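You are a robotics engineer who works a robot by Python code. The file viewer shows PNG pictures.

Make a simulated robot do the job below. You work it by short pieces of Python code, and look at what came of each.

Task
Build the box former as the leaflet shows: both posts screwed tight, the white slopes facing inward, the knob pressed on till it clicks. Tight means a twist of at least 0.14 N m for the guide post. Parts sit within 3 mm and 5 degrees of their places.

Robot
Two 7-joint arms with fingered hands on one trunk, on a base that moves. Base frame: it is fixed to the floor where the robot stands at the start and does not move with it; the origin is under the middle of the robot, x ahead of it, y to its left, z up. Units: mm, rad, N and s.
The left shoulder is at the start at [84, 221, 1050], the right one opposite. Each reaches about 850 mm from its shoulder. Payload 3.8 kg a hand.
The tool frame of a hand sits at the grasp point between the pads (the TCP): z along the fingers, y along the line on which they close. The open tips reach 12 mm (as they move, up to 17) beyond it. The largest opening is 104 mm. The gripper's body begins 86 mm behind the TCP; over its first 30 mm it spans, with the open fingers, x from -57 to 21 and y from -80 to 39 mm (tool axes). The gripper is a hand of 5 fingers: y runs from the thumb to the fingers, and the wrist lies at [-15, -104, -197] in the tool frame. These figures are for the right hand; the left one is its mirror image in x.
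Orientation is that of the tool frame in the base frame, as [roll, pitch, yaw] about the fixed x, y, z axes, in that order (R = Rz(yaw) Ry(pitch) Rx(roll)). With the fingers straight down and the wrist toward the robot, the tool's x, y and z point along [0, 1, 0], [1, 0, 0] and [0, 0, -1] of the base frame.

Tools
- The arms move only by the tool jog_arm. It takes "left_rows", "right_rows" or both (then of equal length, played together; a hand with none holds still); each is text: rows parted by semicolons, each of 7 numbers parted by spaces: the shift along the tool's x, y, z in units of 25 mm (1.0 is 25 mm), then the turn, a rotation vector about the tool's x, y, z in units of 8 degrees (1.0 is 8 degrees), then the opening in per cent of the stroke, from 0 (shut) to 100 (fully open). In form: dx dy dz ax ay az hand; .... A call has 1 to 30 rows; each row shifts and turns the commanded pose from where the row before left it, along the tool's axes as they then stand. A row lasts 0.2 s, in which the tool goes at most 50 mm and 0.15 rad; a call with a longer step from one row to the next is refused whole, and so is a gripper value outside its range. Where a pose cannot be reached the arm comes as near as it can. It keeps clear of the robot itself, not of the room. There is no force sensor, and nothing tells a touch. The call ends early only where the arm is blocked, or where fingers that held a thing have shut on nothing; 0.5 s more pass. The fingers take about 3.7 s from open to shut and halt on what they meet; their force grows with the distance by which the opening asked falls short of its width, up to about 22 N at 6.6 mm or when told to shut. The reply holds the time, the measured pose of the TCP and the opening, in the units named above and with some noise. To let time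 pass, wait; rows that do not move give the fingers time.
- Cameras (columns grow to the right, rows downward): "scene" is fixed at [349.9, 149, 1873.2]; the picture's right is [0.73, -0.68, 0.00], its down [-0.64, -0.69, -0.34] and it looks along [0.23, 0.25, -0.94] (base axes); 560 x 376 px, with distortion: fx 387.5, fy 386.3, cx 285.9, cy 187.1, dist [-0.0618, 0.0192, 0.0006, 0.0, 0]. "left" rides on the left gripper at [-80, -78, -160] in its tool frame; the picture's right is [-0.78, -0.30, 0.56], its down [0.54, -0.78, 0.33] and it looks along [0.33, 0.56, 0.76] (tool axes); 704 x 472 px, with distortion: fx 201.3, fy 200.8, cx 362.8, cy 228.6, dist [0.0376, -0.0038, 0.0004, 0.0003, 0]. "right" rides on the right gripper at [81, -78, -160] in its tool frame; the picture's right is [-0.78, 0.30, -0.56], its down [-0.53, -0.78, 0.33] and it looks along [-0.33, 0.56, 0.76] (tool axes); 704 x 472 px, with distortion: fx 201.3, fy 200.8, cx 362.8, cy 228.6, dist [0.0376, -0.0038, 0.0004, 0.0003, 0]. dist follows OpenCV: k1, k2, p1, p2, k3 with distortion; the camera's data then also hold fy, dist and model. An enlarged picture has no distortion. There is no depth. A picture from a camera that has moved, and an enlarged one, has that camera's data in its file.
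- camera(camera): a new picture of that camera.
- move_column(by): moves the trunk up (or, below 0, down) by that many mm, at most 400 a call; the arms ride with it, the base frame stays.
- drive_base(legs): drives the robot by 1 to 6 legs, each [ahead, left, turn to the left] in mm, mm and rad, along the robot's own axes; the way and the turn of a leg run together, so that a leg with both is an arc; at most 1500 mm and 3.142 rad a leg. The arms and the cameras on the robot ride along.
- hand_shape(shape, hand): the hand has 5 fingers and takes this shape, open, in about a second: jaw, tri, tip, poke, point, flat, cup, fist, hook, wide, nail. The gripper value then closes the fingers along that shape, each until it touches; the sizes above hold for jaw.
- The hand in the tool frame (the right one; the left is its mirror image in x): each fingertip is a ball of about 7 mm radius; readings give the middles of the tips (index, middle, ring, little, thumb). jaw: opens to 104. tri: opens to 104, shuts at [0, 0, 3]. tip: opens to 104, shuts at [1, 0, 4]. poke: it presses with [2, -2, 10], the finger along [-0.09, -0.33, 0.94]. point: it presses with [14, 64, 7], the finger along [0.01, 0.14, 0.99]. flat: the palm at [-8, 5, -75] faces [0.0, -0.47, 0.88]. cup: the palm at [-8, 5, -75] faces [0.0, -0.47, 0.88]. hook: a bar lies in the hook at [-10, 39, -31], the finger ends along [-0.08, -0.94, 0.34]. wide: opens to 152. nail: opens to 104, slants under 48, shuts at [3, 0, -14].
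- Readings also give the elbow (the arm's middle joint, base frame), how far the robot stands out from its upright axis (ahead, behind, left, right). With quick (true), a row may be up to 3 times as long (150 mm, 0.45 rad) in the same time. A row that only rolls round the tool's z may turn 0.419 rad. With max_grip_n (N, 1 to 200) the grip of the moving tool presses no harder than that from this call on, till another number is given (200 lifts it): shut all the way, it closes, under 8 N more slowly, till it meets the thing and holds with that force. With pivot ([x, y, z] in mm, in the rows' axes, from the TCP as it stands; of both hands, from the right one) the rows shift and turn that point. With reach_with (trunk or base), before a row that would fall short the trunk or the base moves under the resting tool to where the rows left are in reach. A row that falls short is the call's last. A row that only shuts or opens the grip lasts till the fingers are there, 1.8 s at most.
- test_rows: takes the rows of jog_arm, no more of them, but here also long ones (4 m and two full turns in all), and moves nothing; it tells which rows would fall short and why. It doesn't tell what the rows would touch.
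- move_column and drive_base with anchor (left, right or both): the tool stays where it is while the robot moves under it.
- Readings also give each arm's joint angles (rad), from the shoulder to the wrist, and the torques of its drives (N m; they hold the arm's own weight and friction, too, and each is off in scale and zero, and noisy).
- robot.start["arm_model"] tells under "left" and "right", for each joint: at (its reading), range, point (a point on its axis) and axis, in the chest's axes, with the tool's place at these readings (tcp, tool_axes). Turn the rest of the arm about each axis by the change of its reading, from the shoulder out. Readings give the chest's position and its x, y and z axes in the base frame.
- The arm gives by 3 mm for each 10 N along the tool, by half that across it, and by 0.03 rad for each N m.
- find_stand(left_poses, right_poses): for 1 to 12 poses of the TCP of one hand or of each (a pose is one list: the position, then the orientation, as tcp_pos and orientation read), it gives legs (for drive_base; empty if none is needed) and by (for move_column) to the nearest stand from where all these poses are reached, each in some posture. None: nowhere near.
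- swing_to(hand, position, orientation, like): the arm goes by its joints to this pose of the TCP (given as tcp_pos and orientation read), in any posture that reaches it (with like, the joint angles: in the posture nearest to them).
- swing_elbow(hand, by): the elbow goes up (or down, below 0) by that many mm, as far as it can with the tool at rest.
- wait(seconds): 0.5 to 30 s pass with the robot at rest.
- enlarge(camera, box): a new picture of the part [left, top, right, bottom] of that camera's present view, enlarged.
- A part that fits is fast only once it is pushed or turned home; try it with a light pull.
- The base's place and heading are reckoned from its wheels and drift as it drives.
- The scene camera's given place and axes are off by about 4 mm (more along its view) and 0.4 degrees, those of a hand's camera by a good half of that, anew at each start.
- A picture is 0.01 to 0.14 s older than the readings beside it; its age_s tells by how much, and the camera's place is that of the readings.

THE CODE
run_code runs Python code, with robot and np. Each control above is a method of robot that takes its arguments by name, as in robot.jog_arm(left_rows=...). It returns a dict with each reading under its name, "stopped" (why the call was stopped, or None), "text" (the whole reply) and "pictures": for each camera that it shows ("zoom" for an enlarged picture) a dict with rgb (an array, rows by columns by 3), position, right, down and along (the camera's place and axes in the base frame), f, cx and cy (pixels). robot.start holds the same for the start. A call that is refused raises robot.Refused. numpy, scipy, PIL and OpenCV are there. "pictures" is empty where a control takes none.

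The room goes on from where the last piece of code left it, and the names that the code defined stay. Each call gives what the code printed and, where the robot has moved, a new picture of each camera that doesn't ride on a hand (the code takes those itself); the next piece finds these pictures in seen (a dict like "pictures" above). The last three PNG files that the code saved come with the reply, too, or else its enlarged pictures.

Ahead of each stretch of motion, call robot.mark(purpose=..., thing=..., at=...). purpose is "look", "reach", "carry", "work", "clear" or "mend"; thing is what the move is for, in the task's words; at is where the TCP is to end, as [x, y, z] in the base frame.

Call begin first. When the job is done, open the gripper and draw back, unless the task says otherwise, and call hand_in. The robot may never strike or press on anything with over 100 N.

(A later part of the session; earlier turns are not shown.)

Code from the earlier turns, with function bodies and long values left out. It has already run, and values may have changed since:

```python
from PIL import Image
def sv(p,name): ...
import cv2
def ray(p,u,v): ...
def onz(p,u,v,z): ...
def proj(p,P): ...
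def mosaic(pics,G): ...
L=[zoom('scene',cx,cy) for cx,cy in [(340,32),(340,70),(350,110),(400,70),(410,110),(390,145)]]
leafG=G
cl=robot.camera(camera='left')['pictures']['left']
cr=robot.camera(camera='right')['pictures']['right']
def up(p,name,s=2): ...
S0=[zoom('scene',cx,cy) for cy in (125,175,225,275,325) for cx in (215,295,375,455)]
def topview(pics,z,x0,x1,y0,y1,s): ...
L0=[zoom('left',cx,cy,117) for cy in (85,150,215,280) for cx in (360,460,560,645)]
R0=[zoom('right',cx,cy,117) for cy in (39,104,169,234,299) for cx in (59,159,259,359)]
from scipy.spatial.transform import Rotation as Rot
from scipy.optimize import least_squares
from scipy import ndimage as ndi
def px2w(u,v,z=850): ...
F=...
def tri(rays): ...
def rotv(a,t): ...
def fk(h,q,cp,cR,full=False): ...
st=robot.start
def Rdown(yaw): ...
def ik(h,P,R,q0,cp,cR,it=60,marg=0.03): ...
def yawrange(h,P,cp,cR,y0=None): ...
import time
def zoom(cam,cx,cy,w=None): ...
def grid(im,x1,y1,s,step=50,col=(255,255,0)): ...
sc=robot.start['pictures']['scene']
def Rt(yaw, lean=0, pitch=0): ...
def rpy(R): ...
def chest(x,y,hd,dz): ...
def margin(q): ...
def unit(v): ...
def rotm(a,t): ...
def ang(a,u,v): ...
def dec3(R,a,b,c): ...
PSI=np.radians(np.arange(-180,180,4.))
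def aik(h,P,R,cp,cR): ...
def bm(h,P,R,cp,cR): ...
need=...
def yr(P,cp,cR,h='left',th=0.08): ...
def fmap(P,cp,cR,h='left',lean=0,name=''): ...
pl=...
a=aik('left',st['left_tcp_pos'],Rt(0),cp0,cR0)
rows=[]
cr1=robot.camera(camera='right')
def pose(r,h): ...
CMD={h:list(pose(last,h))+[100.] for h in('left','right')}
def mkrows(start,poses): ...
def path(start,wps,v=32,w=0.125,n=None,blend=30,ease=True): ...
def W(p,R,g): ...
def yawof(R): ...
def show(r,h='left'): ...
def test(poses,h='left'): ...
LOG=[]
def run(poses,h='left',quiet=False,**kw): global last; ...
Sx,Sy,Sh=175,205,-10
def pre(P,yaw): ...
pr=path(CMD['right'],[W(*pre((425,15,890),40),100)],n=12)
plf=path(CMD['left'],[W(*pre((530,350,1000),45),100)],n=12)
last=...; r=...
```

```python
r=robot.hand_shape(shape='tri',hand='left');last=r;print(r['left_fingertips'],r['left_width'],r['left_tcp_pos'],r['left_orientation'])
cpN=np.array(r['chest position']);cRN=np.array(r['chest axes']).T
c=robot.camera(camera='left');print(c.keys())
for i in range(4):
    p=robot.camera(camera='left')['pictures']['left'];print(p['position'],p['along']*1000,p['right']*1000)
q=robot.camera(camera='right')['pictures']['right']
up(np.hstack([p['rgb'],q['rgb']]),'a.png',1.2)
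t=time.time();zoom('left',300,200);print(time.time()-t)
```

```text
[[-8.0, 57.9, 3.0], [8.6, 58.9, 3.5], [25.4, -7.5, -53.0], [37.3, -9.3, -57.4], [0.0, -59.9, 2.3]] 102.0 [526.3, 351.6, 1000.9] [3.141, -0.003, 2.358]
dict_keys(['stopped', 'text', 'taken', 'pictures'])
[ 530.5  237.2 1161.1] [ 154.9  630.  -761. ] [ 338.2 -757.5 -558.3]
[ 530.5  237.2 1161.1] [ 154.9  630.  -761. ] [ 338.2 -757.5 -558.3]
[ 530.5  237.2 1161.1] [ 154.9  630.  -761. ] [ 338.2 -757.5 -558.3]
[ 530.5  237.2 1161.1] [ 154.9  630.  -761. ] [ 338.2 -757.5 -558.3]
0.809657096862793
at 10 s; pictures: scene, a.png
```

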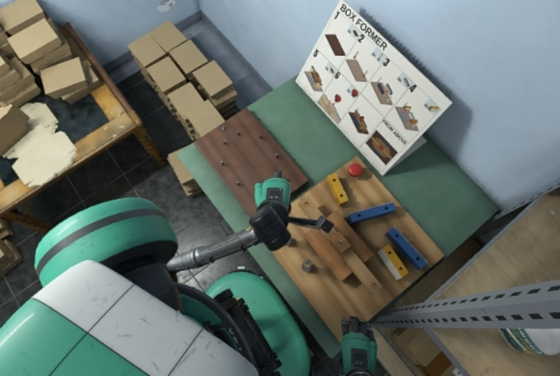

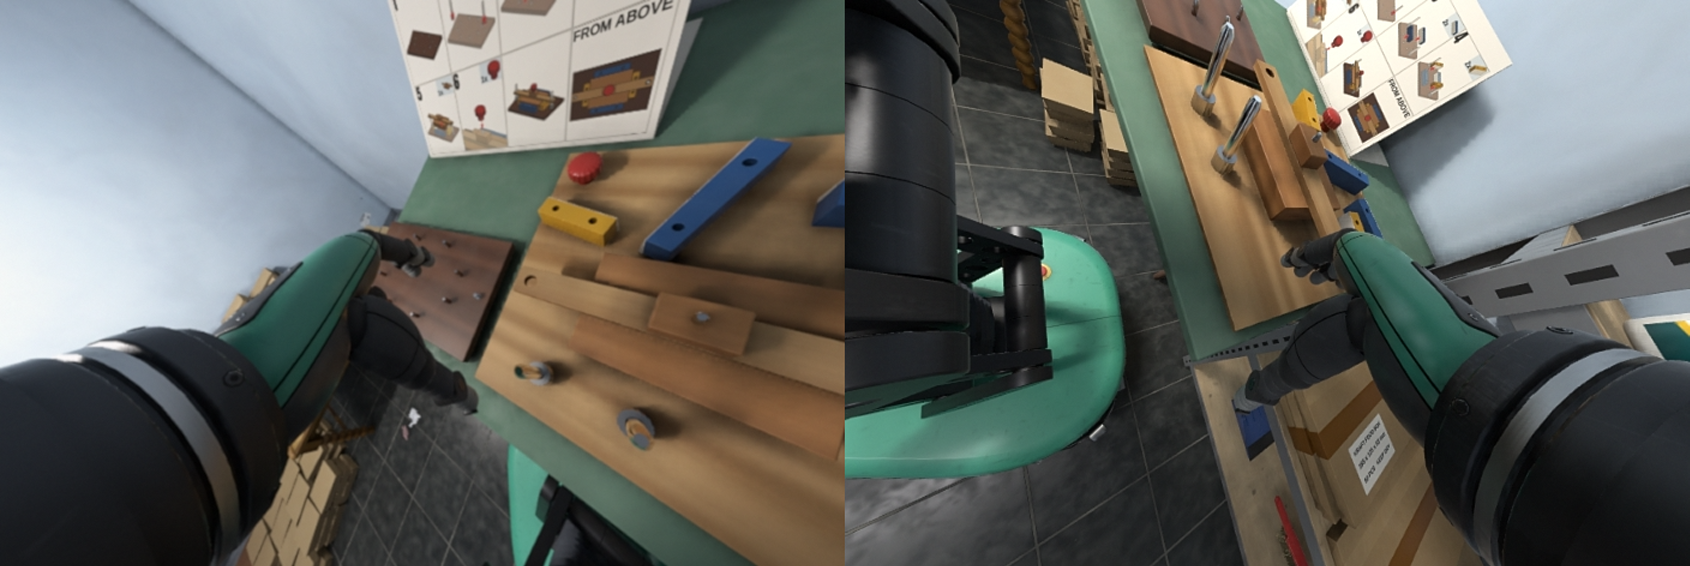

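```python
VIEWS=[]
def Rcam(p):
    M=np.c_[p['right'],p['down'],p['along']];U,_,Vt=np.linalg.svd(M);return U@Vt
def addview(cam,pics,ep,full=None,rd=None):
    v=dict(cam=cam,pics=list(pics),ep=ep,C0=np.array(pics[0]['position'],float),R0=Rcam(pics[0]),id=len(VIEWS),full=full,rd=rd)
    v['C']=v['C0'].copy();v['R']=v['R0'].copy();VIEWS.append(v);applycal(v);return v
CAL={'scene':np.zeros(6),'left':np.zeros(6),'right':np.zeros(6),'ep':np.zeros(3)}
def rv(x): return cv2.Rodrigues(np.asarray(x,float))[0]
def vpose(v,cal,d=None):
    c=cal[v['cam']];C=v['C0']+v['R0']@c[:3];R=v['R0']@rv(c[3:])
    if d is not None:
        T=v['C0']+v['R0']@TCPC[v['cam']];Q=rv(d[3:]);C=T+d[:3]+Q@(C-T);R=Q@R
    if v['ep']==0 or v['cam']=='scene':
        Q=rv([0,0,cal['ep'][2]]);o=np.array([175,205,0.]);C=Q@(C-o)+o+[cal['ep'][0],cal['ep'][1],0];R=Q@R
    return C,R
def applycal(v): v['C'],v['R']=vpose(v,CAL,v.get('d'))
TCPC={'left':Rcam(cl).T@(np.array(st['left_tcp_pos'])-cl['position']),'right':Rcam(cr).T@(np.array(st['right_tcp_pos'])-cr['position'])}
def cpics(v): return [dict(p,position=v['C'],right=v['R'][:,0],down=v['R'][:,1],along=v['R'][:,2]) for p in v['pics']]
def cover(v,pts,marg=10):
    cam=v['cam'];Wd,H=(560,376) if cam=='scene' else (704,472);f=dict(v['full'],position=v['C'],right=v['R'][:,0],down=v['R'][:,1],along=v['R'][:,2])
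    pts=np.array(pts,float).reshape(-1,3);pts=np.concatenate([pts+[a*marg,b*marg,0] for a,b in[(0,0),(1,1),(1,-1),(-1,1),(-1,-1)]])
    Q=(pts-v['C'])@v['R'];pts=pts[(Q[:,2]>0)&(np.hypot(Q[:,0],Q[:,1])<2.1*Q[:,2])]
    uv=proj(f,pts);w=Wd/6;h=H/6;nx=ny=7
    xs=np.linspace(w/2,Wd-w/2,nx);ys=np.linspace(h/2,H-h/2,ny);done=v.setdefault('tiles',set())
    for u,vv in uv:
        if 0<=u<Wd and 0<=vv<H:
            k=(int(np.argmin(abs(xs-u))),int(np.argmin(abs(ys-vv))))
            if k not in done: done.add(k);v['pics'].append(zoom(cam,xs[k[0]],ys[k[1]]))
def snap(cam,pts,marg=10):
    f=robot.camera(camera=cam)['pictures'][cam];v=addview(cam,[f],1,f,{k:x for k,x in last.items() if k!='pictures'});v['pics']=[];cover(v,pts,marg);return v
def sample(v,G):
    c=G[G.shape[0]//2,G.shape[1]//2];cs=np.array([G[0,0],G[0,-1],G[-1,0],G[-1,-1]]);ps=[]
    for p in cpics(v):
        uv=proj(p,cs);h,w=p['rgb'].shape[:2]
        if uv[:,0].max()>0 and uv[:,0].min()<w and uv[:,1].max()>0 and uv[:,1].min()<h: ps.append(p)
    return mosaic(ps,G)
EH=(np.array([0,-1.,0]),np.array([-1.,0,0]))
def patch(v,P,half,s,E=EH):
    t=np.arange(-int(half*s),int(half*s)+1)/s;return sample(v,np.array(P)+t[None,:,None]*E[0]+t[:,None,None]*E[1])
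def fitcircle(v,P,rad,search=4,E=EH,s=8,fixr=False):
    half=rad+search+2;im=patch(v,P,half,s,E);c0=(im.shape[0]-1)/2
    if (im.max(2)==0).mean()>0.3: return None
    g=ndi.gaussian_filter(np.sqrt(im.astype(np.float32)+4),(1.3,1.3,0));gy,gx=np.gradient(g,axis=(0,1))
    th=np.radians(np.arange(0,360,7.5));n=int(search*s);best=(-1,)
    for rr in (rad*np.array([.93,1,1.07]) if not fixr else [rad]):
        acc=0
        for a in th:
            x=int(round(c0+rr*s*np.cos(a)));y=int(round(c0+rr*s*np.sin(a)));sl=(slice(y-n,y+n+1),slice(x-n,x+n+1))
            rg=np.linalg.norm(gx[sl]*np.cos(a)+gy[sl]*np.sin(a),axis=2);tg=np.linalg.norm(-gx[sl]*np.sin(a)+gy[sl]*np.cos(a),axis=2)
            acc=acc+np.sqrt(np.maximum(rg-tg,0))
        i=np.unravel_index(np.argmax(acc),acc.shape)
        if acc[i]>best[0]:best=(acc[i],c0+i[1]-n,c0+i[0]-n,rr*s)
    x=np.array(best[1:]);th=np.radians(np.arange(0,360,4))
    for it in range(2):
        ds=np.arange(-4,4.01,.25);X=x[0]+(x[2]+ds)[None]*np.cos(th)[:,None];Y=x[1]+(x[2]+ds)[None]*np.sin(th)[:,None]
        m=np.linalg.norm([ndi.map_coordinates(gx[...,k],[Y,X],order=3)*np.cos(th)[:,None]+ndi.map_coordinates(gy[...,k],[Y,X],order=3)*np.sin(th)[:,None] for k in range(3)],axis=0)
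        j=m.argmax(1);ok=(j>0)&(j<len(ds)-1)&(m.max(1)>0.06);ex=X[np.arange(len(th)),j][ok];ey=Y[np.arange(len(th)),j][ok]
        if ok.sum()<10:return None
        f=lambda z:np.r_[np.hypot(ex-z[0],ey-z[1])-z[2],[(z[2]-rad*s)*(3 if fixr else .05)]*5]
        x=least_squares(f,x,loss='cauchy',f_scale=.6).x
    inl=(abs(f(x)[:-5])<1.2).sum()/len(th)
    o=cv2.resize(im,(110,110),interpolation=cv2.INTER_AREA);k=110/im.shape[0]
    for a in th[::6]: o[int(np.clip((x[1]+.5+x[2]*np.sin(a))*k,0,109)),int(np.clip((x[0]+.5+x[2]*np.cos(a))*k,0,109))]=(0,255,0)
    return dict(P=np.array(P)+(x[0]-c0)/s*E[0]+(x[1]-c0)/s*E[1],r=x[2]/s,q=inl,im=o)
OBS={};LM={};RAD={}
def addobs(v,name,P,sig=1.):
    d=v['R'].T@(P-v['C']);OBS[(v['id'],name)]=(d/np.linalg.norm(d),sig)
vS=addview('scene',S0+L,0,sc);vL=addview('left',L0,0,cl);vR=addview('right',R0,0,cr)
for k,val in F.items():
    for v,q_ in zip((vS,vL,vR),val):
        if q_: addobs(v,k,px2w(*q_),4.)
    LM[k]=tri([(v['C'],v['R']@OBS[(v['id'],k)][0]) for v in (vS,vL,vR) if (v['id'],k) in OBS])[0]
def bundle(verbose=True,sp=.35,sr=.0012):
    from scipy.sparse import lil_matrix
    names=[k for k in LM if sum(1 for o in OBS if o[1]==k)>=2];ob=[(o,OBS[o]) for o in OBS if o[1] in names]
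    vs=[v for v in VIEWS if any(o[0]==v['id'] for o,_ in ob)];hv=[v for v in vs if v['cam']!='scene']
    vi=np.array([[v['id'] for v in vs].index(o[0]) for o,_ in ob]);li=np.array([names.index(o[1]) for o,_ in ob]);D=np.array([x[0] for _,x in ob])
    sg=np.array([x[1]*(.00012 if VIEWS[o[0]]['cam']=='scene' else .0003) for o,x in ob])
    x0=np.r_[CAL['scene'],CAL['left'],CAL['right'],CAL['ep'],np.ravel([v.get('d',np.zeros(6)) for v in hv]),np.ravel([LM[k] for k in names])]
    pr=np.r_[[3,3,6],[.005]*3,[1.8,1.8,3],[.003]*3,[1.8,1.8,3],[.003]*3,[6,6,.01],([sp]*3+[sr]*3)*len(hv)];n=len(pr)
    def un(x): return dict(scene=x[:6],left=x[6:12],right=x[12:18],ep=x[18:21]),{v['id']:x[21+6*i:27+6*i] for i,v in enumerate(hv)},x[n:].reshape(-1,3)
    def res(x):
        cal,ds,X=un(x);ps=[vpose(v,cal,ds.get(v['id'])) for v in vs];C=np.array([p[0] for p in ps])[vi];R=np.array([p[1] for p in ps])[vi]
        Q=np.einsum('nji,nj->ni',R,X[li]-C);Q/=np.linalg.norm(Q,axis=1)[:,None];return (Q-D)/sg[:,None]
    x=x0.copy();sc_=np.r_[pr,np.ones(len(x)-n)]*1e-3
    for it in range(8):
        e=res(x);w=1/np.sqrt(1+(np.linalg.norm(e,axis=1)/(2.5 if it>1 else 30))**2)[:,None]
        f=lambda z:np.r_[(res(z)*w).ravel(),z[:n]/pr];f0=f(x)
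        J=np.stack([(f(x+np.eye(1,len(x),i)[0]*sc_[i])-f0)/sc_[i] for i in range(len(x))],1);Hh=J.T@J+1e-9*np.eye(len(x));x=x-np.linalg.solve(Hh,J.T@f0)
    cal,ds,X=un(x);CAL.update(cal);sd=np.sqrt(np.diag(np.linalg.inv(Hh)))
    for v in hv:v['d']=ds[v['id']]
    for v in VIEWS:applycal(v)
    for k,p in zip(names,X):LM[k]=p
    e=np.linalg.norm(res(x),axis=1)
    if verbose:
        print('median',np.median(e).round(2),'bad',[(o,round(float(z),1)) for (o,_),z in zip(ob,e) if z>3.5])
        print('left',CAL['left']*[1,1,1,1e3,1e3,1e3],'sd',sd[6:12]*[1,1,1,1e3,1e3,1e3],'LM sd',np.median(sd[n:].reshape(-1,3),0))
        if verbose>1:
            for k in('scene','right'):print(k,CAL[k]*[1,1,1,1e3,1e3,1e3])
            print('ep',CAL['ep']*[1,1,1e3])
            for v in hv:print(v['id'],v['cam'],v['d']*[1,1,1,1e3,1e3,1e3])
bundle(2)
for k in LM:print(k,LM[k])
P,R=pose(last,'left');print(R.T@(p['position']-P))
P,R=pose(st,'left');print(R.T@(cl['position']-P))
```

```text
median 0.3 bad [((1, 'tab_nr'), 3.7)]
left [-0.35 -0.69 -1.18  0.45  0.   -1.8 ] sd [1.43 1.42 1.98 2.39 2.33 2.16] LM sd [7.14 7.93 4.22]
scene [ 1.41 -0.86  0.81  0.65  5.63 -4.85]
right [-1.01  0.84 -0.2  -1.65 -1.79  1.85]
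ep [-0.  0.  0.]
1 left [ 0.02 -0.01  0.03 -0.19 -0.1   0.2 ]
2 right [-0.04  0.01 -0.03  0.26  0.16 -0.25]
y1a [724.4  337.21 846.92]
y1b [706.06 290.75 847.02]
b1a [771.56 180.19 846.58]
b1b [701.13 217.23 846.25]
b2a [734.64 107.26 845.92]
b2b [728.87  27.92 846.12]
y2a [685.83  89.9  846.4 ]
y2b [675.67  41.36 846.21]
pa [611.08 334.05 866.73]
pb [585.48  62.59 866.34]
ppin [598.25 198.34 901.87]
post1 [509.96 306.72 910.1 ]
post2 [500.87 217.26 910.23]
studR [581.84 417.71 835.18]
tr_nr [430.86  14.69 809.62]
tr_fr [805.72 -22.96 809.72]
tr_nl [469.1  391.19 807.91]
tr_fl [844.09 352.3  810.57]
pinRf [611.8  461.73 842.12]
pinRn [561.21 465.8  842.85]
pinNr [520.38 520.29 842.26]
bd_fr [679.35 392.4  822.11]
bd_nr [482.34 407.9  826.51]
knob [793.33 319.47 843.17]
tab_nr [387.52   4.28 797.56]
[ -83.24  -77.98 -160.5 ]
[ -79.03  -76.7  -158.68]
at 10 s; pictures: none, as the robot has not moved
```

```python
for k in ['tab_nr','bd_fr','bd_nr','tr_nl','tr_fl']:
    for o in [o for o in OBS if o[1]==k]: del OBS[o]
def spx(u,v_,z):
    d=vS['R']@vS['R0'].T@(px2w(u,v_)-vS['C0']);return vS['C']+d*(z-vS['C'][2])/d[2]
LM.update(pinNl=spx(359,864,842.4),pinFl=spx(382,613,842.4),pinFr=spx(524,627,842.4),pinLf=spx(284,686,842.4),pinLn=spx(276,775,842.4),studL=spx(203,726,835.2))
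LM['col1']=np.r_[LM['post1'][:2],830];LM['col2']=np.r_[LM['post2'][:2],830]
RAD={k:4.3 for k in['y1a','y1b','y2a','y2b','b1a','b1b','b2a','b2b']};RAD.update(pa=7.7,pb=7.7,ppin=2.6,post1=4,post2=4,studR=2.8,studL=2.8);RAD.update({k:2.6 for k in LM if k.startswith('pin')})
def onzv(v,P,z): d=P-v['C'];return v['C']+d*(z-v['C'][2])/d[2]
def sheet(ims,name='a.png',nc=14):
    ims=list(ims)
    while len(ims)%nc and len(ims)>nc: ims.append(np.zeros_like(ims[0]))
    Image.fromarray(np.vstack([np.hstack(ims[i:i+nc]) for i in range(0,len(ims),nc)])).save(name)
def lab(im,t): im=im.copy();cv2.putText(im,t,(2,10),0,.35,(255,255,0),1);return im
def detect(v,names,search=3,qmin=.6,add=True):
    ims=[];out={}
    for k in names:
        f=fitcircle(v,LM[k],RAD[k],search)
        if f is None: continue
        ok=f['q']>=qmin and abs(f['r']/RAD[k]-1)<.13
        if ok:
            out[k]=f
            if add: addobs(v,k,f['P'],1. if f['q']>.8 else 2.)
        im=lab(f['im'],f"{v['id']} {k} {f['r']:.1f}");cv2.putText(im,f"{f['q']:.2f}"+('' if ok else ' X'),(2,106),0,.35,(255,255,0) if ok else (255,0,0),1);ims.append(im)
    return out,ims
lf=[(880,y,z) for y in(290,380,470,560) for z in(830,900)]+[(920,y,980) for y in(290,380,470,560)]
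v3=snap('left',[LM[k] for k in RAD]+lf+[LM['col1'],LM['col2']]);v4=snap('right',[LM[k] for k in RAD]+lf+[LM['col1'],LM['col2']])
ims=[]
for v in VIEWS: ims+=detect(v,RAD,2 if v['ep']==0 else 9,add=v['ep']==0)[1]
sheet(ims)
```

```text
at 10 s; pictures: a.png
```

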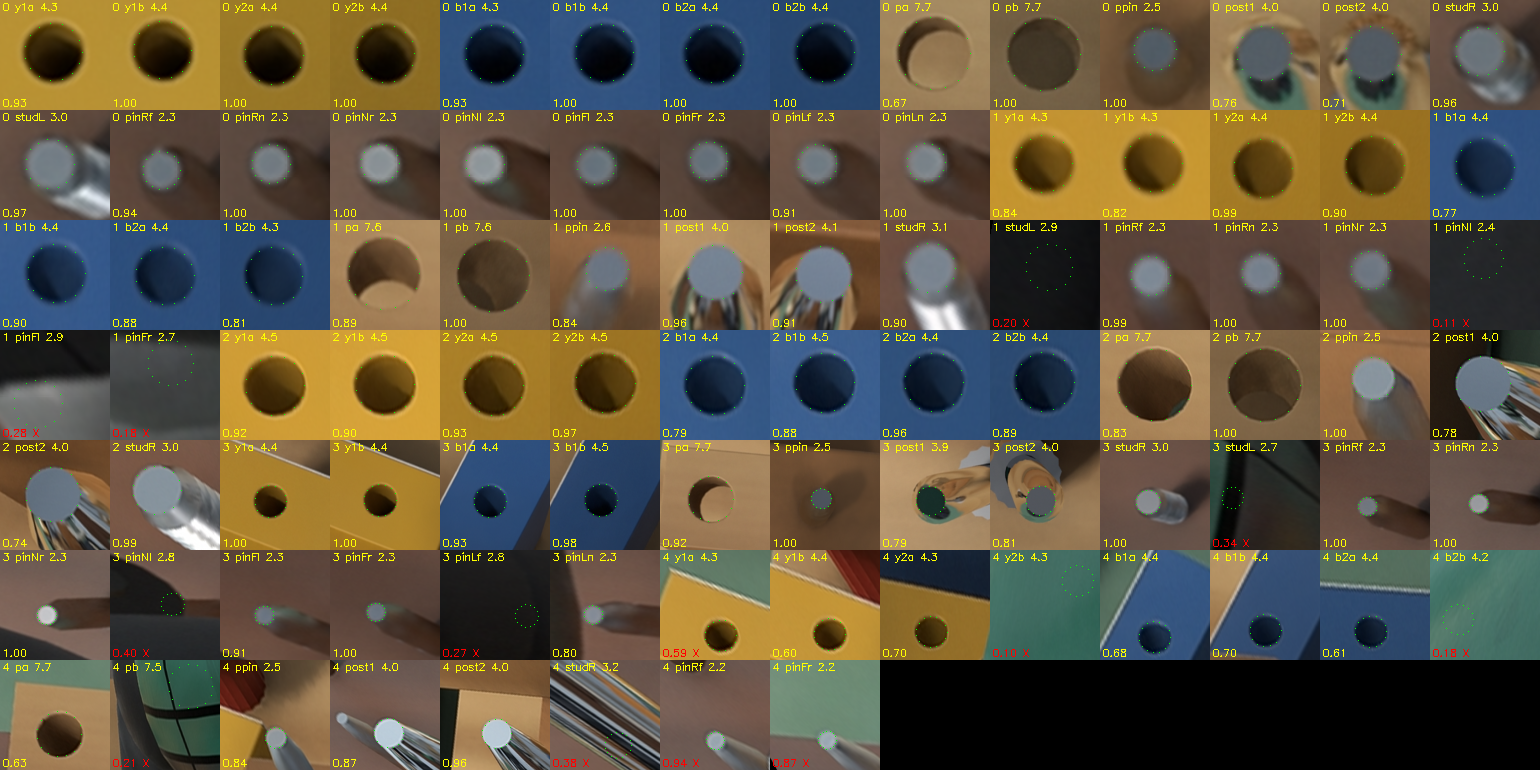

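```python
for k in RAD:
    if k.startswith('pin'):RAD[k]=2.3
    elif k.startswith('stud'):RAD[k]=3.0
    elif k=='ppin':RAD[k]=2.5
    elif RAD[k]==4.3:RAD[k]=4.35
for v in (v3,v4): detect(v,RAD,8,qmin=.55)
for k in ['tr_nr','tr_fr','knob']:
    for o in [o for o in OBS if o[1]==k]: OBS[o]=(OBS[o][0],10.)
bundle(2)
# leaflet plane from three hand-picked corners
def cray(v,u,w): return v['C'],unit(v['R']@v['R0'].T@(px2w(u,w)-v['C0']))
A=[tri([cray(vS,*a),cray(vL,*b)]) for a,b in [((948,155),(966,69)),((953,255),(953,268)),((793,241),(798,253)),((780,139),(788,51)),((618,266),(631,314)),((502,146),(493,82))]]
print(A);Q=np.array([a[0] for a in A]);c_=Q.mean(0);nL=np.linalg.svd(Q-c_)[2][2];nL*=-np.sign(nL[0]);print(nL)
e0=unit(np.cross([0,0,1],nL));e0*=-np.sign(e0[1]);EL=(e0,np.cross(e0,nL)*-np.sign(np.cross(e0,nL)[2]))
def leafpt(u,w):
    d=vS['R']@vS['R0'].T@(leafG[w,u]-vS['C0']);return vS['C']+d*((c_-vS['C'])@nL)/(d@nL)
LEAF={}
for i,(u,w) in enumerate([(1180,850),(1390,850),(1160,612),(1410,612),(930,770),(1010,850),(566,860),(625,655),(415,625),(300,850),(120,800),(1345,190),(985,190),(622,190),(260,190),(1360,390),(900,390)]):
    k=f'lf{i}';LM[k]=leafpt(u,w);addobs(vS,k,LM[k]);LEAF[k]=vS
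def matchleaf(v,k,search=5,half=11,s=4):
    ref=LEAF[k];d=ref['R']@OBS[(ref['id'],k)][0];P=ref['C']+d*((LM[k]-ref['C'])@nL)/(d@nL)
    a=patch(ref,P,half,s,EL);b=patch(v,P,half+search,s,EL)
    if (b.max(2)==0).mean()>0.05: return None
    pp=lambda im:ndi.gaussian_filter(im.astype(np.float32).mean(2),1.2)
    m=cv2.matchTemplate(pp(b),pp(a),cv2.TM_CCOEFF_NORMED);i,j=np.unravel_index(m.argmax(),m.shape)
    if m.max()<.93 or not(0<i<m.shape[0]-1 and 0<j<m.shape[1]-1): return None
    yy,xx=np.mgrid[-1:2,-1:2];co=np.linalg.lstsq(np.c_[xx.ravel()**2,yy.ravel()**2,(xx*yy).ravel(),xx.ravel(),yy.ravel(),np.ones(9)],m[i-1:i+2,j-1:j+2].ravel().astype(float),rcond=None)[0]
    dx,dy=np.linalg.solve([[2*co[0],co[2]],[co[2],2*co[1]]],-co[3:5])
    return P+(j+dx-search*s)/s*EL[0]+(i+dy-search*s)/s*EL[1]
def detleaf(v,search=5):
    n=0
    for k in LEAF:
        P=matchleaf(v,k,search)
        if P is not None: addobs(v,k,P);n+=1
    return n
print([detleaf(v,8) for v in VIEWS[1:]]);bundle(2)
Q=np.array([LM[k] for k in LEAF]);c_=Q.mean(0);nL=np.linalg.svd(Q-c_)[2][2];nL*=-np.sign(nL[0]);print(nL,(Q-c_)@nL)
e0=unit(np.cross([0,0,1],nL));e0*=-np.sign(e0[1]);EL=(e0,np.cross(e0,nL)*-np.sign(np.cross(e0,nL)[2]))
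for k in RAD:print(k,LM[k])
```

```text
median 0.25 bad []
left [-0.04 -0.43 -0.15  1.4   1.58 -3.12] sd [1.29 1.22 1.77 1.5  1.48 1.49] LM sd [1.54 1.5  1.88]
scene [ 0.39 -2.87 -1.19 -1.45  7.73 -5.31]
right [-0.21  1.38  0.31 -2.83  0.04  1.92]
ep [-2.13  1.19  2.12]
1 left [-0.04 -0.03  0.15 -0.42  0.09 -0.03]
2 right [ 0.    0.01 -0.31  0.71  1.13 -0.18]
3 left [ 0.02  0.05 -0.14  0.11 -0.26  0.22]
4 right [-0.01 -0.06  0.29  0.13 -1.17 -0.25]
[(array([901.75, 268.01, 885.35]), [np.float64(0.20775366922009297), np.float64(0.2077536692200378)]), (array([873.34, 270.79, 834.45]), [np.float64(0.14728283508943044), np.float64(0.1472828350893836)]), (array([879.98, 360.81, 835.43]), [np.float64(0.13973020374977976), np.float64(0.13973020374958323)]), (array([909.3 , 358.11, 885.82]), [np.float64(0.007449956383211275), np.float64(0.007449956383282361)]), (array([877.33, 466.93, 810.61]), [np.float64(0.0005462076968821704), np.float64(0.0005462076970463131)]), (array([910.19, 512.07, 875.07]), [np.float64(0.8812554282958722), np.float64(0.8812554282959757)])]
[-0.88  0.06  0.46]
[10, 1, 10, 10]
median 0.23 bad []
left [-0.1  -0.43 -0.14  1.53  1.78 -3.22] sd [1.28 1.22 1.76 1.45 1.43 1.43] LM sd [1.57 1.59 1.86]
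scene [ 0.47 -2.46 -1.12 -1.11  7.75 -5.27]
right [-0.23  1.29  0.27 -2.91  0.38  1.76]
ep [-2.1   1.26  2.22]
1 left [-0.04 -0.03  0.16 -0.55  0.14 -0.03]
2 right [ 0.01  0.02 -0.31  0.71  1.15 -0.19]
3 left [ 0.02  0.06 -0.16  0.21 -0.24  0.21]
4 right [-0.01 -0.06  0.29  0.09 -1.24 -0.25]
[-0.89  0.07  0.45] [ 2.51  3.18 -1.45 -0.62  0.43  2.14  1.15 -2.06 -3.17  0.19 -1.42  0.84  1.81  2.79  3.77 -4.48 -5.63]
y1a [724.47 339.1  844.15]
y1b [706.48 292.48 844.09]
y2a [685.86  90.43 843.94]
y2b [675.96  41.44 844.05]
b1a [771.95 181.26 844.08]
b1b [701.14 218.27 844.07]
b2a [734.88 107.96 843.91]
b2b [729.6   28.09 843.94]
pa [610.6  335.8  864.24]
pb [585.25  62.93 864.06]
ppin [598.03 199.27 900.32]
post1 [508.78 308.03 908.51]
post2 [499.8  218.47 908.42]
studR [580.85 419.67 833.48]
studL [605.94 690.34 835.2 ]
pinRf [609.65 463.66 840.63]
pinRn [559.82 467.97 840.46]
pinNr [518.61 522.26 840.62]
pinNl [527.26 599.16 842.4 ]
pinFl [666.1  590.01 840.72]
pinFr [659.36 510.23 840.72]
pinLf [626.73 641.52 842.4 ]
pinLn [575.14 648.61 840.7 ]
at 10 s; pictures: none, as the robot has not moved
```

```python
def nobs(k): return sum(1 for o in OBS if o[1]==k)
def refleaf():
    global nL,EL,c_
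    Q=np.array([LM[k] for k in LEAF if nobs(k)>1]);c_=Q.mean(0);nL=np.linalg.svd(Q-c_)[2][2];nL*=-np.sign(nL[0])
    e0=unit(np.cross([0,0,1],nL));e0*=-np.sign(e0[1]);EL=(e0,np.cross(e0,nL)*-np.sign(np.cross(e0,nL)[2]))
    for k in LEAF:
        if nobs(k)==1:
            d=vS['R']@OBS[(0,k)][0];LM[k]=vS['C']+d*((c_-vS['C'])@nL)/(d@nL)
    return (Q-c_)@nL
print(refleaf(),nL);print([detleaf(v,4) for v in VIEWS[1:]]);bundle(1);print(refleaf())
def side(v,P,hw,z0,z1,s=5,tick=10,e=None,marks=()):
    P=np.array(P,float)
    if e is None: d=P-v['C'];e=unit([d[1],-d[0],0])
    a=np.arange(-int(hw*s),int(hw*s)+1)/s;zz=z1-np.arange(int((z1-z0)*s))/s
    im=sample(v,np.r_[P[:2],0]+a[None,:,None]*e+zz[:,None,None]*np.array([0,0,1.]));im=(255*(im/255.)**.8).astype(np.uint8)
    for z in np.arange(np.ceil(z0/tick)*tick,z1,tick):
        y=int(round((z1-z)*s));cv2.putText(im,str(int(z)),(1,y+3),0,.35,(255,255,0),1)
        for x in np.arange(-(hw//tick)*tick,hw+.1,tick):cv2.circle(im,(int(round((x+hw)*s)),y),1,(255,0,255) if x==0 else (255,255,0),-1)
    for m,rad in marks:
        n=np.cross(e,[0,0,1]);d=m-v['C'];t=((P-v['C'])@n)/(d@n);X=v['C']+t*d
        cv2.circle(im,(int(round(((X-P)@e+hw)*s)),int(round((z1-X[2])*s))),max(1,int(round(rad*t*s))),(0,255,0),1)
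    return im
ims=[side(v4,LM['post1'],25,790,920,6),side(vR,LM['post1'],25,790,920,6),side(vR,LM['studR'],15,790,920,6),side(v3,LM['pinRn'],15,790,920,6),side(vR,LM['knob'],30,790,920,6),side(v4,LM['ppin'],20,790,920,6)]
Image.fromarray(np.hstack(ims)).save('a.png');print(LM['knob'],LM['tr_nr'],LM['tr_fr'])
```

```text
[-0.05  0.04 -0.09  0.05 -0.14  0.05  0.13  0.1   0.07  0.07 -0.22 -0.07  0.07] [-0.86  0.08  0.5 ]
[11, 1, 10, 13]
median 0.24 bad []
left [-0.08 -0.42 -0.15  1.53  1.76 -3.18] sd [1.28 1.21 1.76 1.44 1.43 1.43] LM sd [1.57 1.59 1.86]
[ 0.04  0.05 -0.08 -0.05 -0.02 -0.01  0.11 -0.02  0.02  0.05 -0.13  0.11 -0.05 -0.01]
[793.3  321.12 840.66] [429.68  14.33 807.61] [806.58 -23.02 807.48]
at 10 s; pictures: a.png
```

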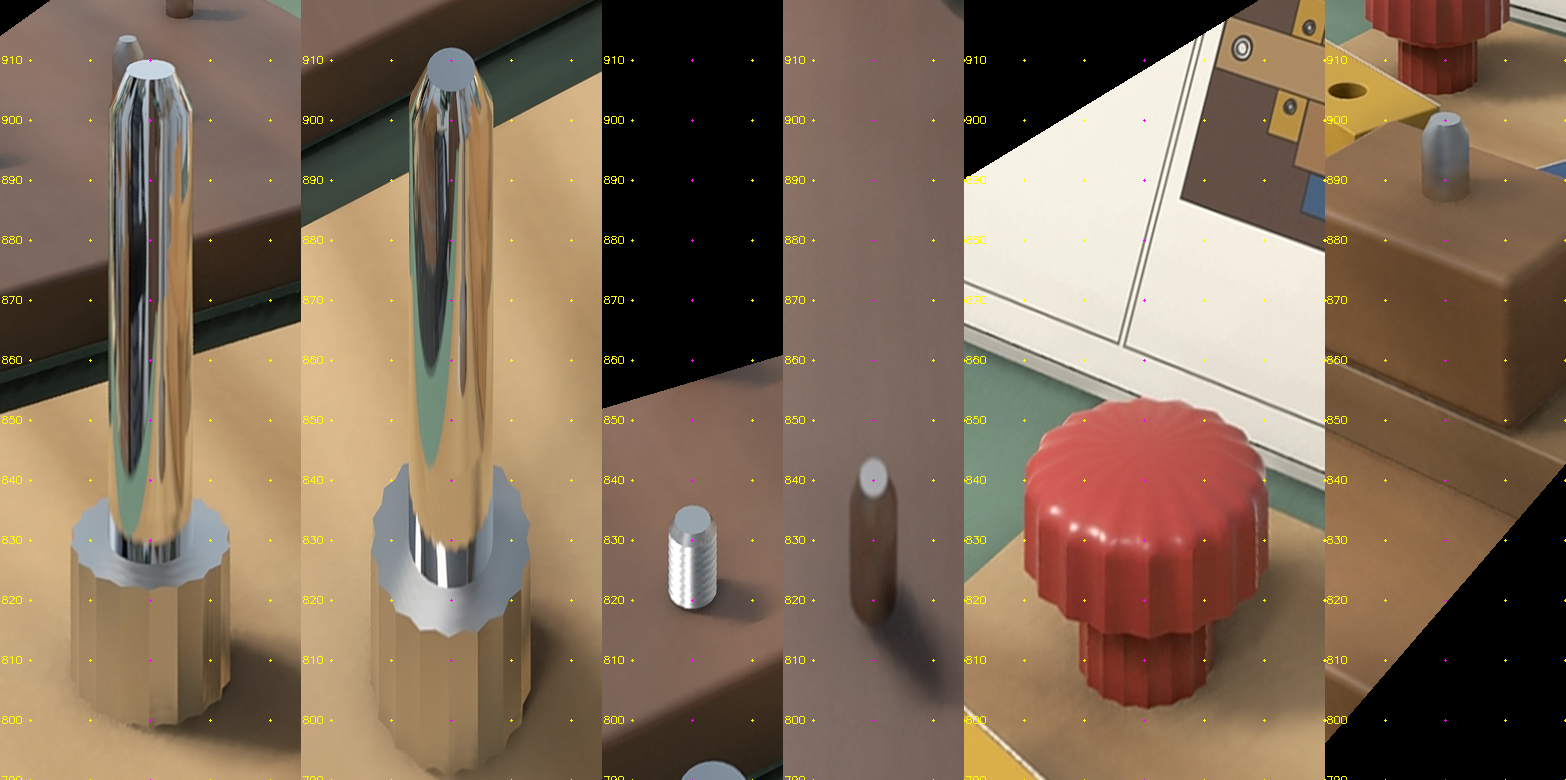

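```python
Rz=rotv([0,0,1],-0.173-0.003)
CMD['left']=[np.array([527.3,352.3,1001.3]),Rt(45.05),100.];CMD['right']=[np.array([425.2,14,890.3]),Rt(39.9),100.]
p1=LM['post1'][:2];sR=LM['studR'][:2]
seq=[W([*p1,935],Rt(80),40),W([*p1,858],Rt(80),40),W([*p1,900],Rt(80),40),W([*sR,900],Rt(85),40),W([*sR,880],Rt(85),40),W([*sR,878],Rt(0),40),W([*sR,876],Rt(-110),40),W([*sR,876],Rt(0),40),W([*sR,876],Rt(85),40)]
print(test(seq))
for s_ in seq[:7]+[W([*sR,878],Rt(40),40)]:
    a=aik('left',s_[0],s_[1],cpN,cRN);ok=a['mg']>.15;i=a['mg'].argmax();j=np.argmin(abs(PSI-1.2));print(round(yawof(s_[1])),np.degrees(PSI[ok])[[0,-1]],a['mg'][i].round(2),np.degrees(PSI[i]),a['q'][j],a['el'][j])
a=aik('left',*CMD['left'][:2],cpN,cRN);print(a['el'][j],a['q'][j])
for v in VIEWS[1:]:
    rd=v['rd'] or st;h=v['cam'];P,R=fk(h,rd[h+'_joint angles'],np.array(rd['chest position']),np.array(rd['chest axes']).T);P2,R2=pose(rd,h)
    print(h,R.T@(v['C0']-P),R2.T@(v['C0']-P2),Rot.from_matrix(R.T@v['R0']).as_rotvec()*1e3,Rot.from_matrix(R2.T@v['R0']).as_rotvec()*1e3)
```

```text
left hand would fall short: row 1, 2, 3, 4 (row 1: the arm would meet the robot's body; short by 58.0 mm and 0.436 rad; another posture of the arm reaches the last pose; with reach_with the robot looks for a place from which the rows are in reach)
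left fingertips at the last pose, as now bent (base frame): [[595.0, 475.0, 874.0], [578.0, 478.0, 873.0], [556.0, 414.0, 930.0], [545.0, 412.0, 934.0], [576.0, 359.0, 875.0]]
Traceback (most recent call last):
  File "code22", line 7, in <module>
    a=aik('left',s_[0],s_[1],cpN,cRN);ok=a['mg']>.15;i=a['mg'].argmax();j=np.argmin(abs(PSI-1.2));print(round(yawof(s_[1])),np.degrees(PSI[ok])[[0,-1]],a['mg'][i].round(2),np.degrees(PSI[i]),a['q'][j],a['el'][j])
                                                                                                                            ~~~~~~~~~~~~~~~~~~~^^^^^^^^
IndexError: index 0 is out of bounds for axis 0 with size 0
at 10 s; pictures: scene
```

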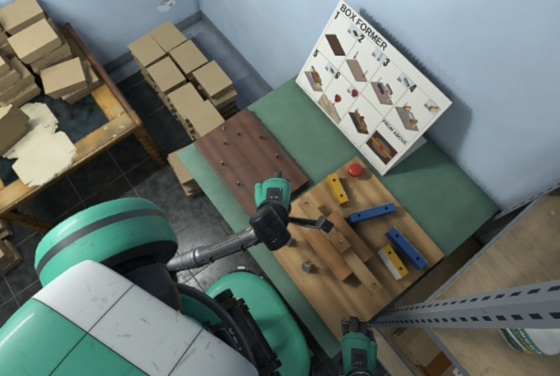

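```python
for y in (45,30,10):
    seq=[W([*p1,935],Rt(y),40),W([*p1,858],Rt(y),40),W([*p1,900],Rt(y),40),W([*sR,900],Rt(80),40),W([*sR,880],Rt(80),40),W([*sR,878],Rt(0),40),W([*sR,876],Rt(-110),40),W([*sR,876],Rt(0),40),W([*sR,876],Rt(80),40)]
    print(y,test(seq).split('\n')[0])
j=np.argmin(abs(PSI-1.2))
def info(P,R,h='left'):
    a=aik(h,P,R,cpN,cRN)
    if a is None: print(P,round(yawof(R)),'out of reach');return
    ok=a['mg']>.05;i=a['mg'].argmax();print(np.array(P),round(yawof(R)),np.degrees(PSI[ok&(PSI>-1)])[[0,-1]] if ok.any() else None,a['mg'][i].round(2),np.degrees(PSI[i]).round(),a['q'][j],a['el'][j].round())
info(*CMD['left'][:2])
for y in(10,30,45):info([*p1,935],Rt(y));info([*p1,858],Rt(y))
for y in(100,80,40,0,-60,-110):info([*sR,878],Rt(y))
for v in VIEWS[1:]:
    rd=v['rd'] or st;h=v['cam'];P,R=fk(h,rd[h+'_joint angles'],np.array(rd['chest position']),np.array(rd['chest axes']).T);P2,R2=pose(rd,h)
    print(h,R.T@(v['C0']-P),R2.T@(v['C0']-P2),Rot.from_matrix(R.T@v['R0']).as_rotvec()*1e3,Rot.from_matrix(R2.T@v['R0']).as_rotvec()*1e3)
```

```text
45 every row is in reach
30 every row is in reach
10 every row is in reach
[ 527.3  352.3 1001.3] 45 [-24. 124.] 0.07 -24.0 [ 0.78  0.95 -1.17  2.45  0.51 -2.12  2.13] [ 405.  615. 1167.]
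[508.77 308.02 935.  ] 10 [-32. 116.] 0.06 -32.0 [ 0.65  1.03 -1.35  2.46  0.17 -1.65  1.71] [ 378.  632. 1159.]
[508.77 308.02 858.  ] 10 [-32. 112.] 0.25 -20.0 [ 0.58  0.97 -1.46  2.26  0.02 -1.5   1.78] [ 370.  622. 1138.]
[508.77 308.02 935.  ] 30 [-32. 124.] 0.14 -28.0 [ 0.81  0.88 -1.48  2.38  0.3  -1.91  2.07] [ 413.  598. 1153.]
[508.77 308.02 858.  ] 30 [-36. 116.] 0.32 -16.0 [ 0.73  0.84 -1.58  2.19  0.17 -1.75  2.13] [ 403.  589. 1132.]
[508.77 308.02 935.  ] 45 [-32. 124.] 0.22 -20.0 [ 0.87  0.79 -1.49  2.3   0.45 -2.05  2.33] [ 431.  574. 1149.]
[508.77 308.02 858.  ] 45 [-32. 116.] 0.4 -12.0 [ 0.78  0.75 -1.59  2.12  0.32 -1.89  2.37] [ 419.  566. 1128.]
[580.84 419.66 878.  ] 100 [-20.  88.] 0.11 -20.0 [ 0.66  0.8  -1.09  1.8   0.69 -2.07  2.75] [ 403.  584. 1128.]
[580.84 419.66 878.  ] 80 [-20. 124.] 0.25 96.0 [ 0.58  0.87 -1.08  1.94  0.49 -1.98  2.45] [ 386.  601. 1128.]
[580.84 419.66 878.  ] 40 [-20. 116.] 0.36 0.0 [ 0.23  1.01 -0.84  2.15  0.17 -1.61  1.82] [ 326.  643. 1133.]
[580.84 419.66 878.  ] 0 [-16. 152.] 0.3 0.0 [-0.3   1.01 -0.27  2.21  0.22 -1.06  1.03] [ 248.  664. 1136.]
[580.84 419.66 878.  ] -60 [-24. 148.] 0.55 28.0 [-0.29  0.96 -0.05  1.96  1.27 -0.93 -0.68] [ 249.  658. 1128.]
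[580.84 419.66 878.  ] -110 [ 20. 124.] 0.88 92.0 [ 0.23  0.96 -0.43  1.63  1.61 -1.4  -1.54] [ 331.  638. 1130.]
left [ -80.27  -76.81 -159.19] [ -79.03  -76.7  -158.68] [ -672.38  -672.18 -2507.36] [ -670.15  -667.47 -2506.68]
right [  81.34  -76.17 -160.04] [  81.22  -78.14 -159.37] [-676.1   671.32 2506.52] [-678.11  671.97 2504.36]
left [ -82.14  -77.7  -159.76] [ -83.24  -77.98 -160.5 ] [ -673.63  -670.51 -2507.34] [ -671.64  -670.26 -2505.7 ]
right [  80.56  -76.08 -159.93] [  80.1   -76.13 -159.58] [-672.14  670.01 2507.83] [-671.11  671.53 2505.04]
at 10 s; pictures: scene
```

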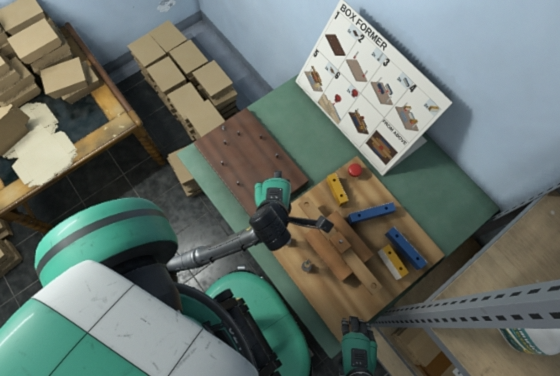

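```python
robot.mark(purpose='reach',thing='guide post',at=[float(p1[0]),float(p1[1]),858])
r=run(path(CMD['left'],[W([*p1,930],Rt(25),50)],n=9));print(r['left_fingertips'])
def look(names=None,cam='left',extra=(),search=2.5,leaf=True,save='a.png',vb=1):
    names=list(RAD) if names is None else list(names)
    v=snap(cam,[LM[k] for k in names]+([LM[k] for k in LEAF] if leaf else [])+list(extra))
    out,ims=detect(v,names,search);n=detleaf(v,4) if leaf else 0;print('view',v['id'],list(out),'leaf',n)
    if save and ims: sheet(ims,save)
    bundle(vb);return v
P,R=pose(r,'left');v5=look(extra=[P+R@t for t in np.array(r['left_fingertips'])[[0,1,4]]]+[LM['col1']],vb=2)
print(LM['post1'],LM['studR'],R.T@(v5['C0']-P),CMD['left'][1].T@(v5['C0']-CMD['left'][0]))
def aim(v,P,half,s=8,marks=(),up_=(0,0,1)):
    P=np.array(P,float);d=unit(P-v['C']);e=unit(np.cross(d,up_));g=np.cross(d,e);im=patch(v,P,half,s,(e,g));im=(255*(im/255.)**.7).astype(np.uint8);c=(im.shape[0]-1)/2
    for m,rad in marks:
        dd=np.array(m)-v['C'];t=((P-v['C'])@d)/(dd@d);X=v['C']+t*dd-P
        cv2.circle(im,(int(round((c+X@e*s)*16)),int(round((c+X@g*s)*16))),max(8,int(rad*t*s*16)),(0,255,0),1,cv2.LINE_AA,4)
    return im
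def tips(r,P,R,h='left',idx=(0,1,4)): return [(P+R@t,7) for t in np.array(r[h+'_fingertips'])[list(idx)]]
Pc,Rc_=CMD['left'][:2]
v6=snap('right',[Pc,Pc+[0,0,-30]],30)
Image.fromarray(np.hstack([aim(v,Pc,45,8,tips(r,Pc,Rc_)) for v in(v5,v6)])).save('b.png')
```

```text
t=12.8 stopped=None P=[509.4 305.4 931.2] dP=[ 0.63 -2.62  1.2 ] yaw=25.16 dR=[0.33 0.11 0.16] w=53.0 q=[-0.29  0.21 -0.49  2.38 -0.56 -1.7   0.99] el=[174.4, 479.3, 1017.1] tq=[2.17, -1.07, -0.17, 6.63, -0.75, 0.6, 0.1]
[[-7.7, 32.6, 4.1], [8.8, 32.9, 4.5], [25.1, -7.2, -55.4], [37.0, -7.3, -61.9], [-0.1, -35.3, 3.1]]
view 5 ['y1a', 'y1b', 'y2a', 'b1a', 'b1b', 'b2a', 'pa', 'ppin', 'post1', 'post2'] leaf 13
median 0.23 bad []
left [ 0.85  0.33 -1.96  1.3   2.49 -3.2 ] sd [1.12 0.97 1.55 1.39 1.36 1.37] LM sd [1.27 1.26 1.82]
scene [-0.33 -1.25 -1.99 -1.73  8.01 -5.41]
right [ 0.62  2.83 -0.97 -3.21  0.94  1.51]
ep [-0.64  0.43  1.61]
1 left [ 0.09 -0.14  0.29 -0.72 -0.7   0.09]
2 right [-0.1   0.13 -0.34  0.87  0.97  0.16]
3 left [ 0.27 -0.03  0.06  0.3  -0.54 -0.2 ]
4 right [ 0.14 -0.14  0.33 -0.09 -1.26 -0.53]
5 left [-0.41  0.17 -0.35 -0.21  1.12  0.25]
[508.4  305.75 909.44] [580.48 417.2  834.45] [ -80.92  -77.26 -159.63] [ -84.74  -77.66 -160.3 ]
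at 13 s; pictures: scene, a.png, b.png
```

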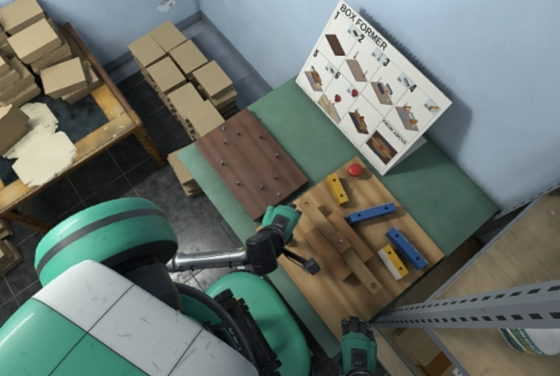

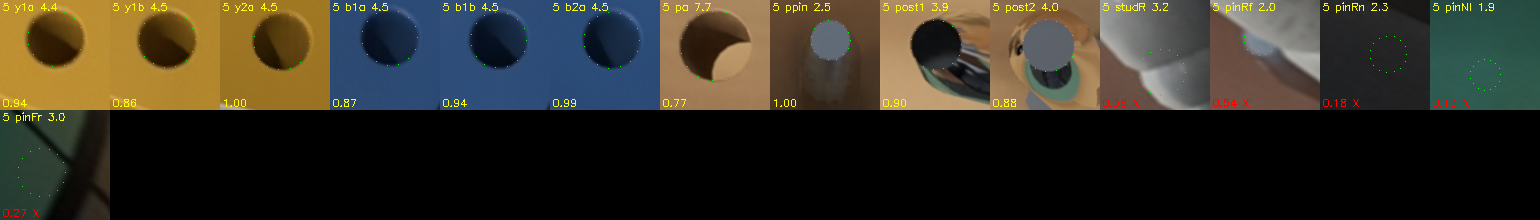

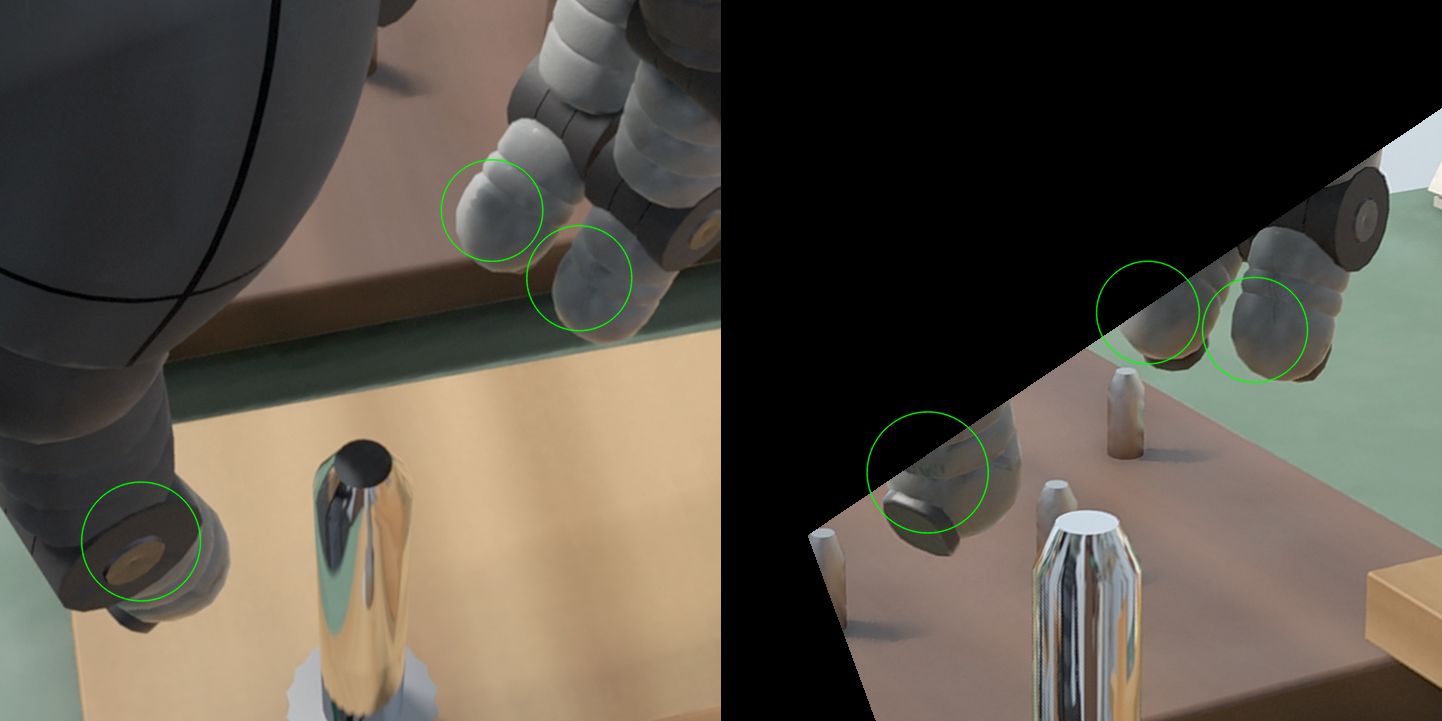

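```python
MR=rv(np.array([-672.0,-670.3,-2506.8])/1e3)
MP={'tri':np.array([-82.1,-77.6,-159.9]),'jaw':np.array([-80.,-77.6,-159.9])}
def campose(v,shape=None):
    shape=shape or v['rd']['left_shape'];R=v['R0']@MR.T;P=v['C0']-R@MP[shape];d=v.get('d',np.zeros(6));return P+d[:3],rv(d[3:])@R
print(campose(v5)[0],pose(r,'left')[0],fk('left',r['left_joint angles'],cpN,cRN)[0]+2.1*Rc_[:,0],fk('left',r['left_joint angles'],cpN,cRN)[0])
print(campose(v3)[0],pose(v3['rd'],'left')[0],fk('left',v3['rd']['left_joint angles'],cpN,cRN)[0])
for R_ in (campose(v5)[1],v5['R0']@MR.T,pose(r,'left')[1],fk('left',r['left_joint angles'],cpN,cRN)[1]): print(np.degrees(Rot.from_matrix(R_@Rc_.T).as_rotvec()))
v6['d']=v4['d'];applycal(v6);print(v6['C0'],v4['C0'],Rot.from_matrix(v6['R0']@v4['R0'].T).as_rotvec()*1e3,r['right_joint angles'],r['chest position'])
P,R=campose(v5)
Image.fromarray(np.hstack([aim(v,P,45,8,tips(r,P,R)+[(LM['post1'],4)]) for v in(v5,v6)])).save('b.png')
```

```text
[509.11 306.81 930.68] [509.4 305.4 931.2] [507.62 308.46 930.35] [508.51 306.56 930.35]
[ 527.2   350.51 1001.55] [ 526.3  351.6 1000.9] [ 527.12  350.5  1001.55]
[0.33 0.08 0.16]
[0.34 0.02 0.14]
[0.33 0.11 0.16]
[0.3  0.13 0.2 ]
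[ 313.3   26.6 1049.8] [ 313.1   26.4 1049.8] [-0.19  0.18  0.09] [1.21, 1.316, -2.005, 2.356, 0.442, -0.539, 0.667] [152.6, 209.1, 1298.6]
at 13 s; pictures: b.png
```

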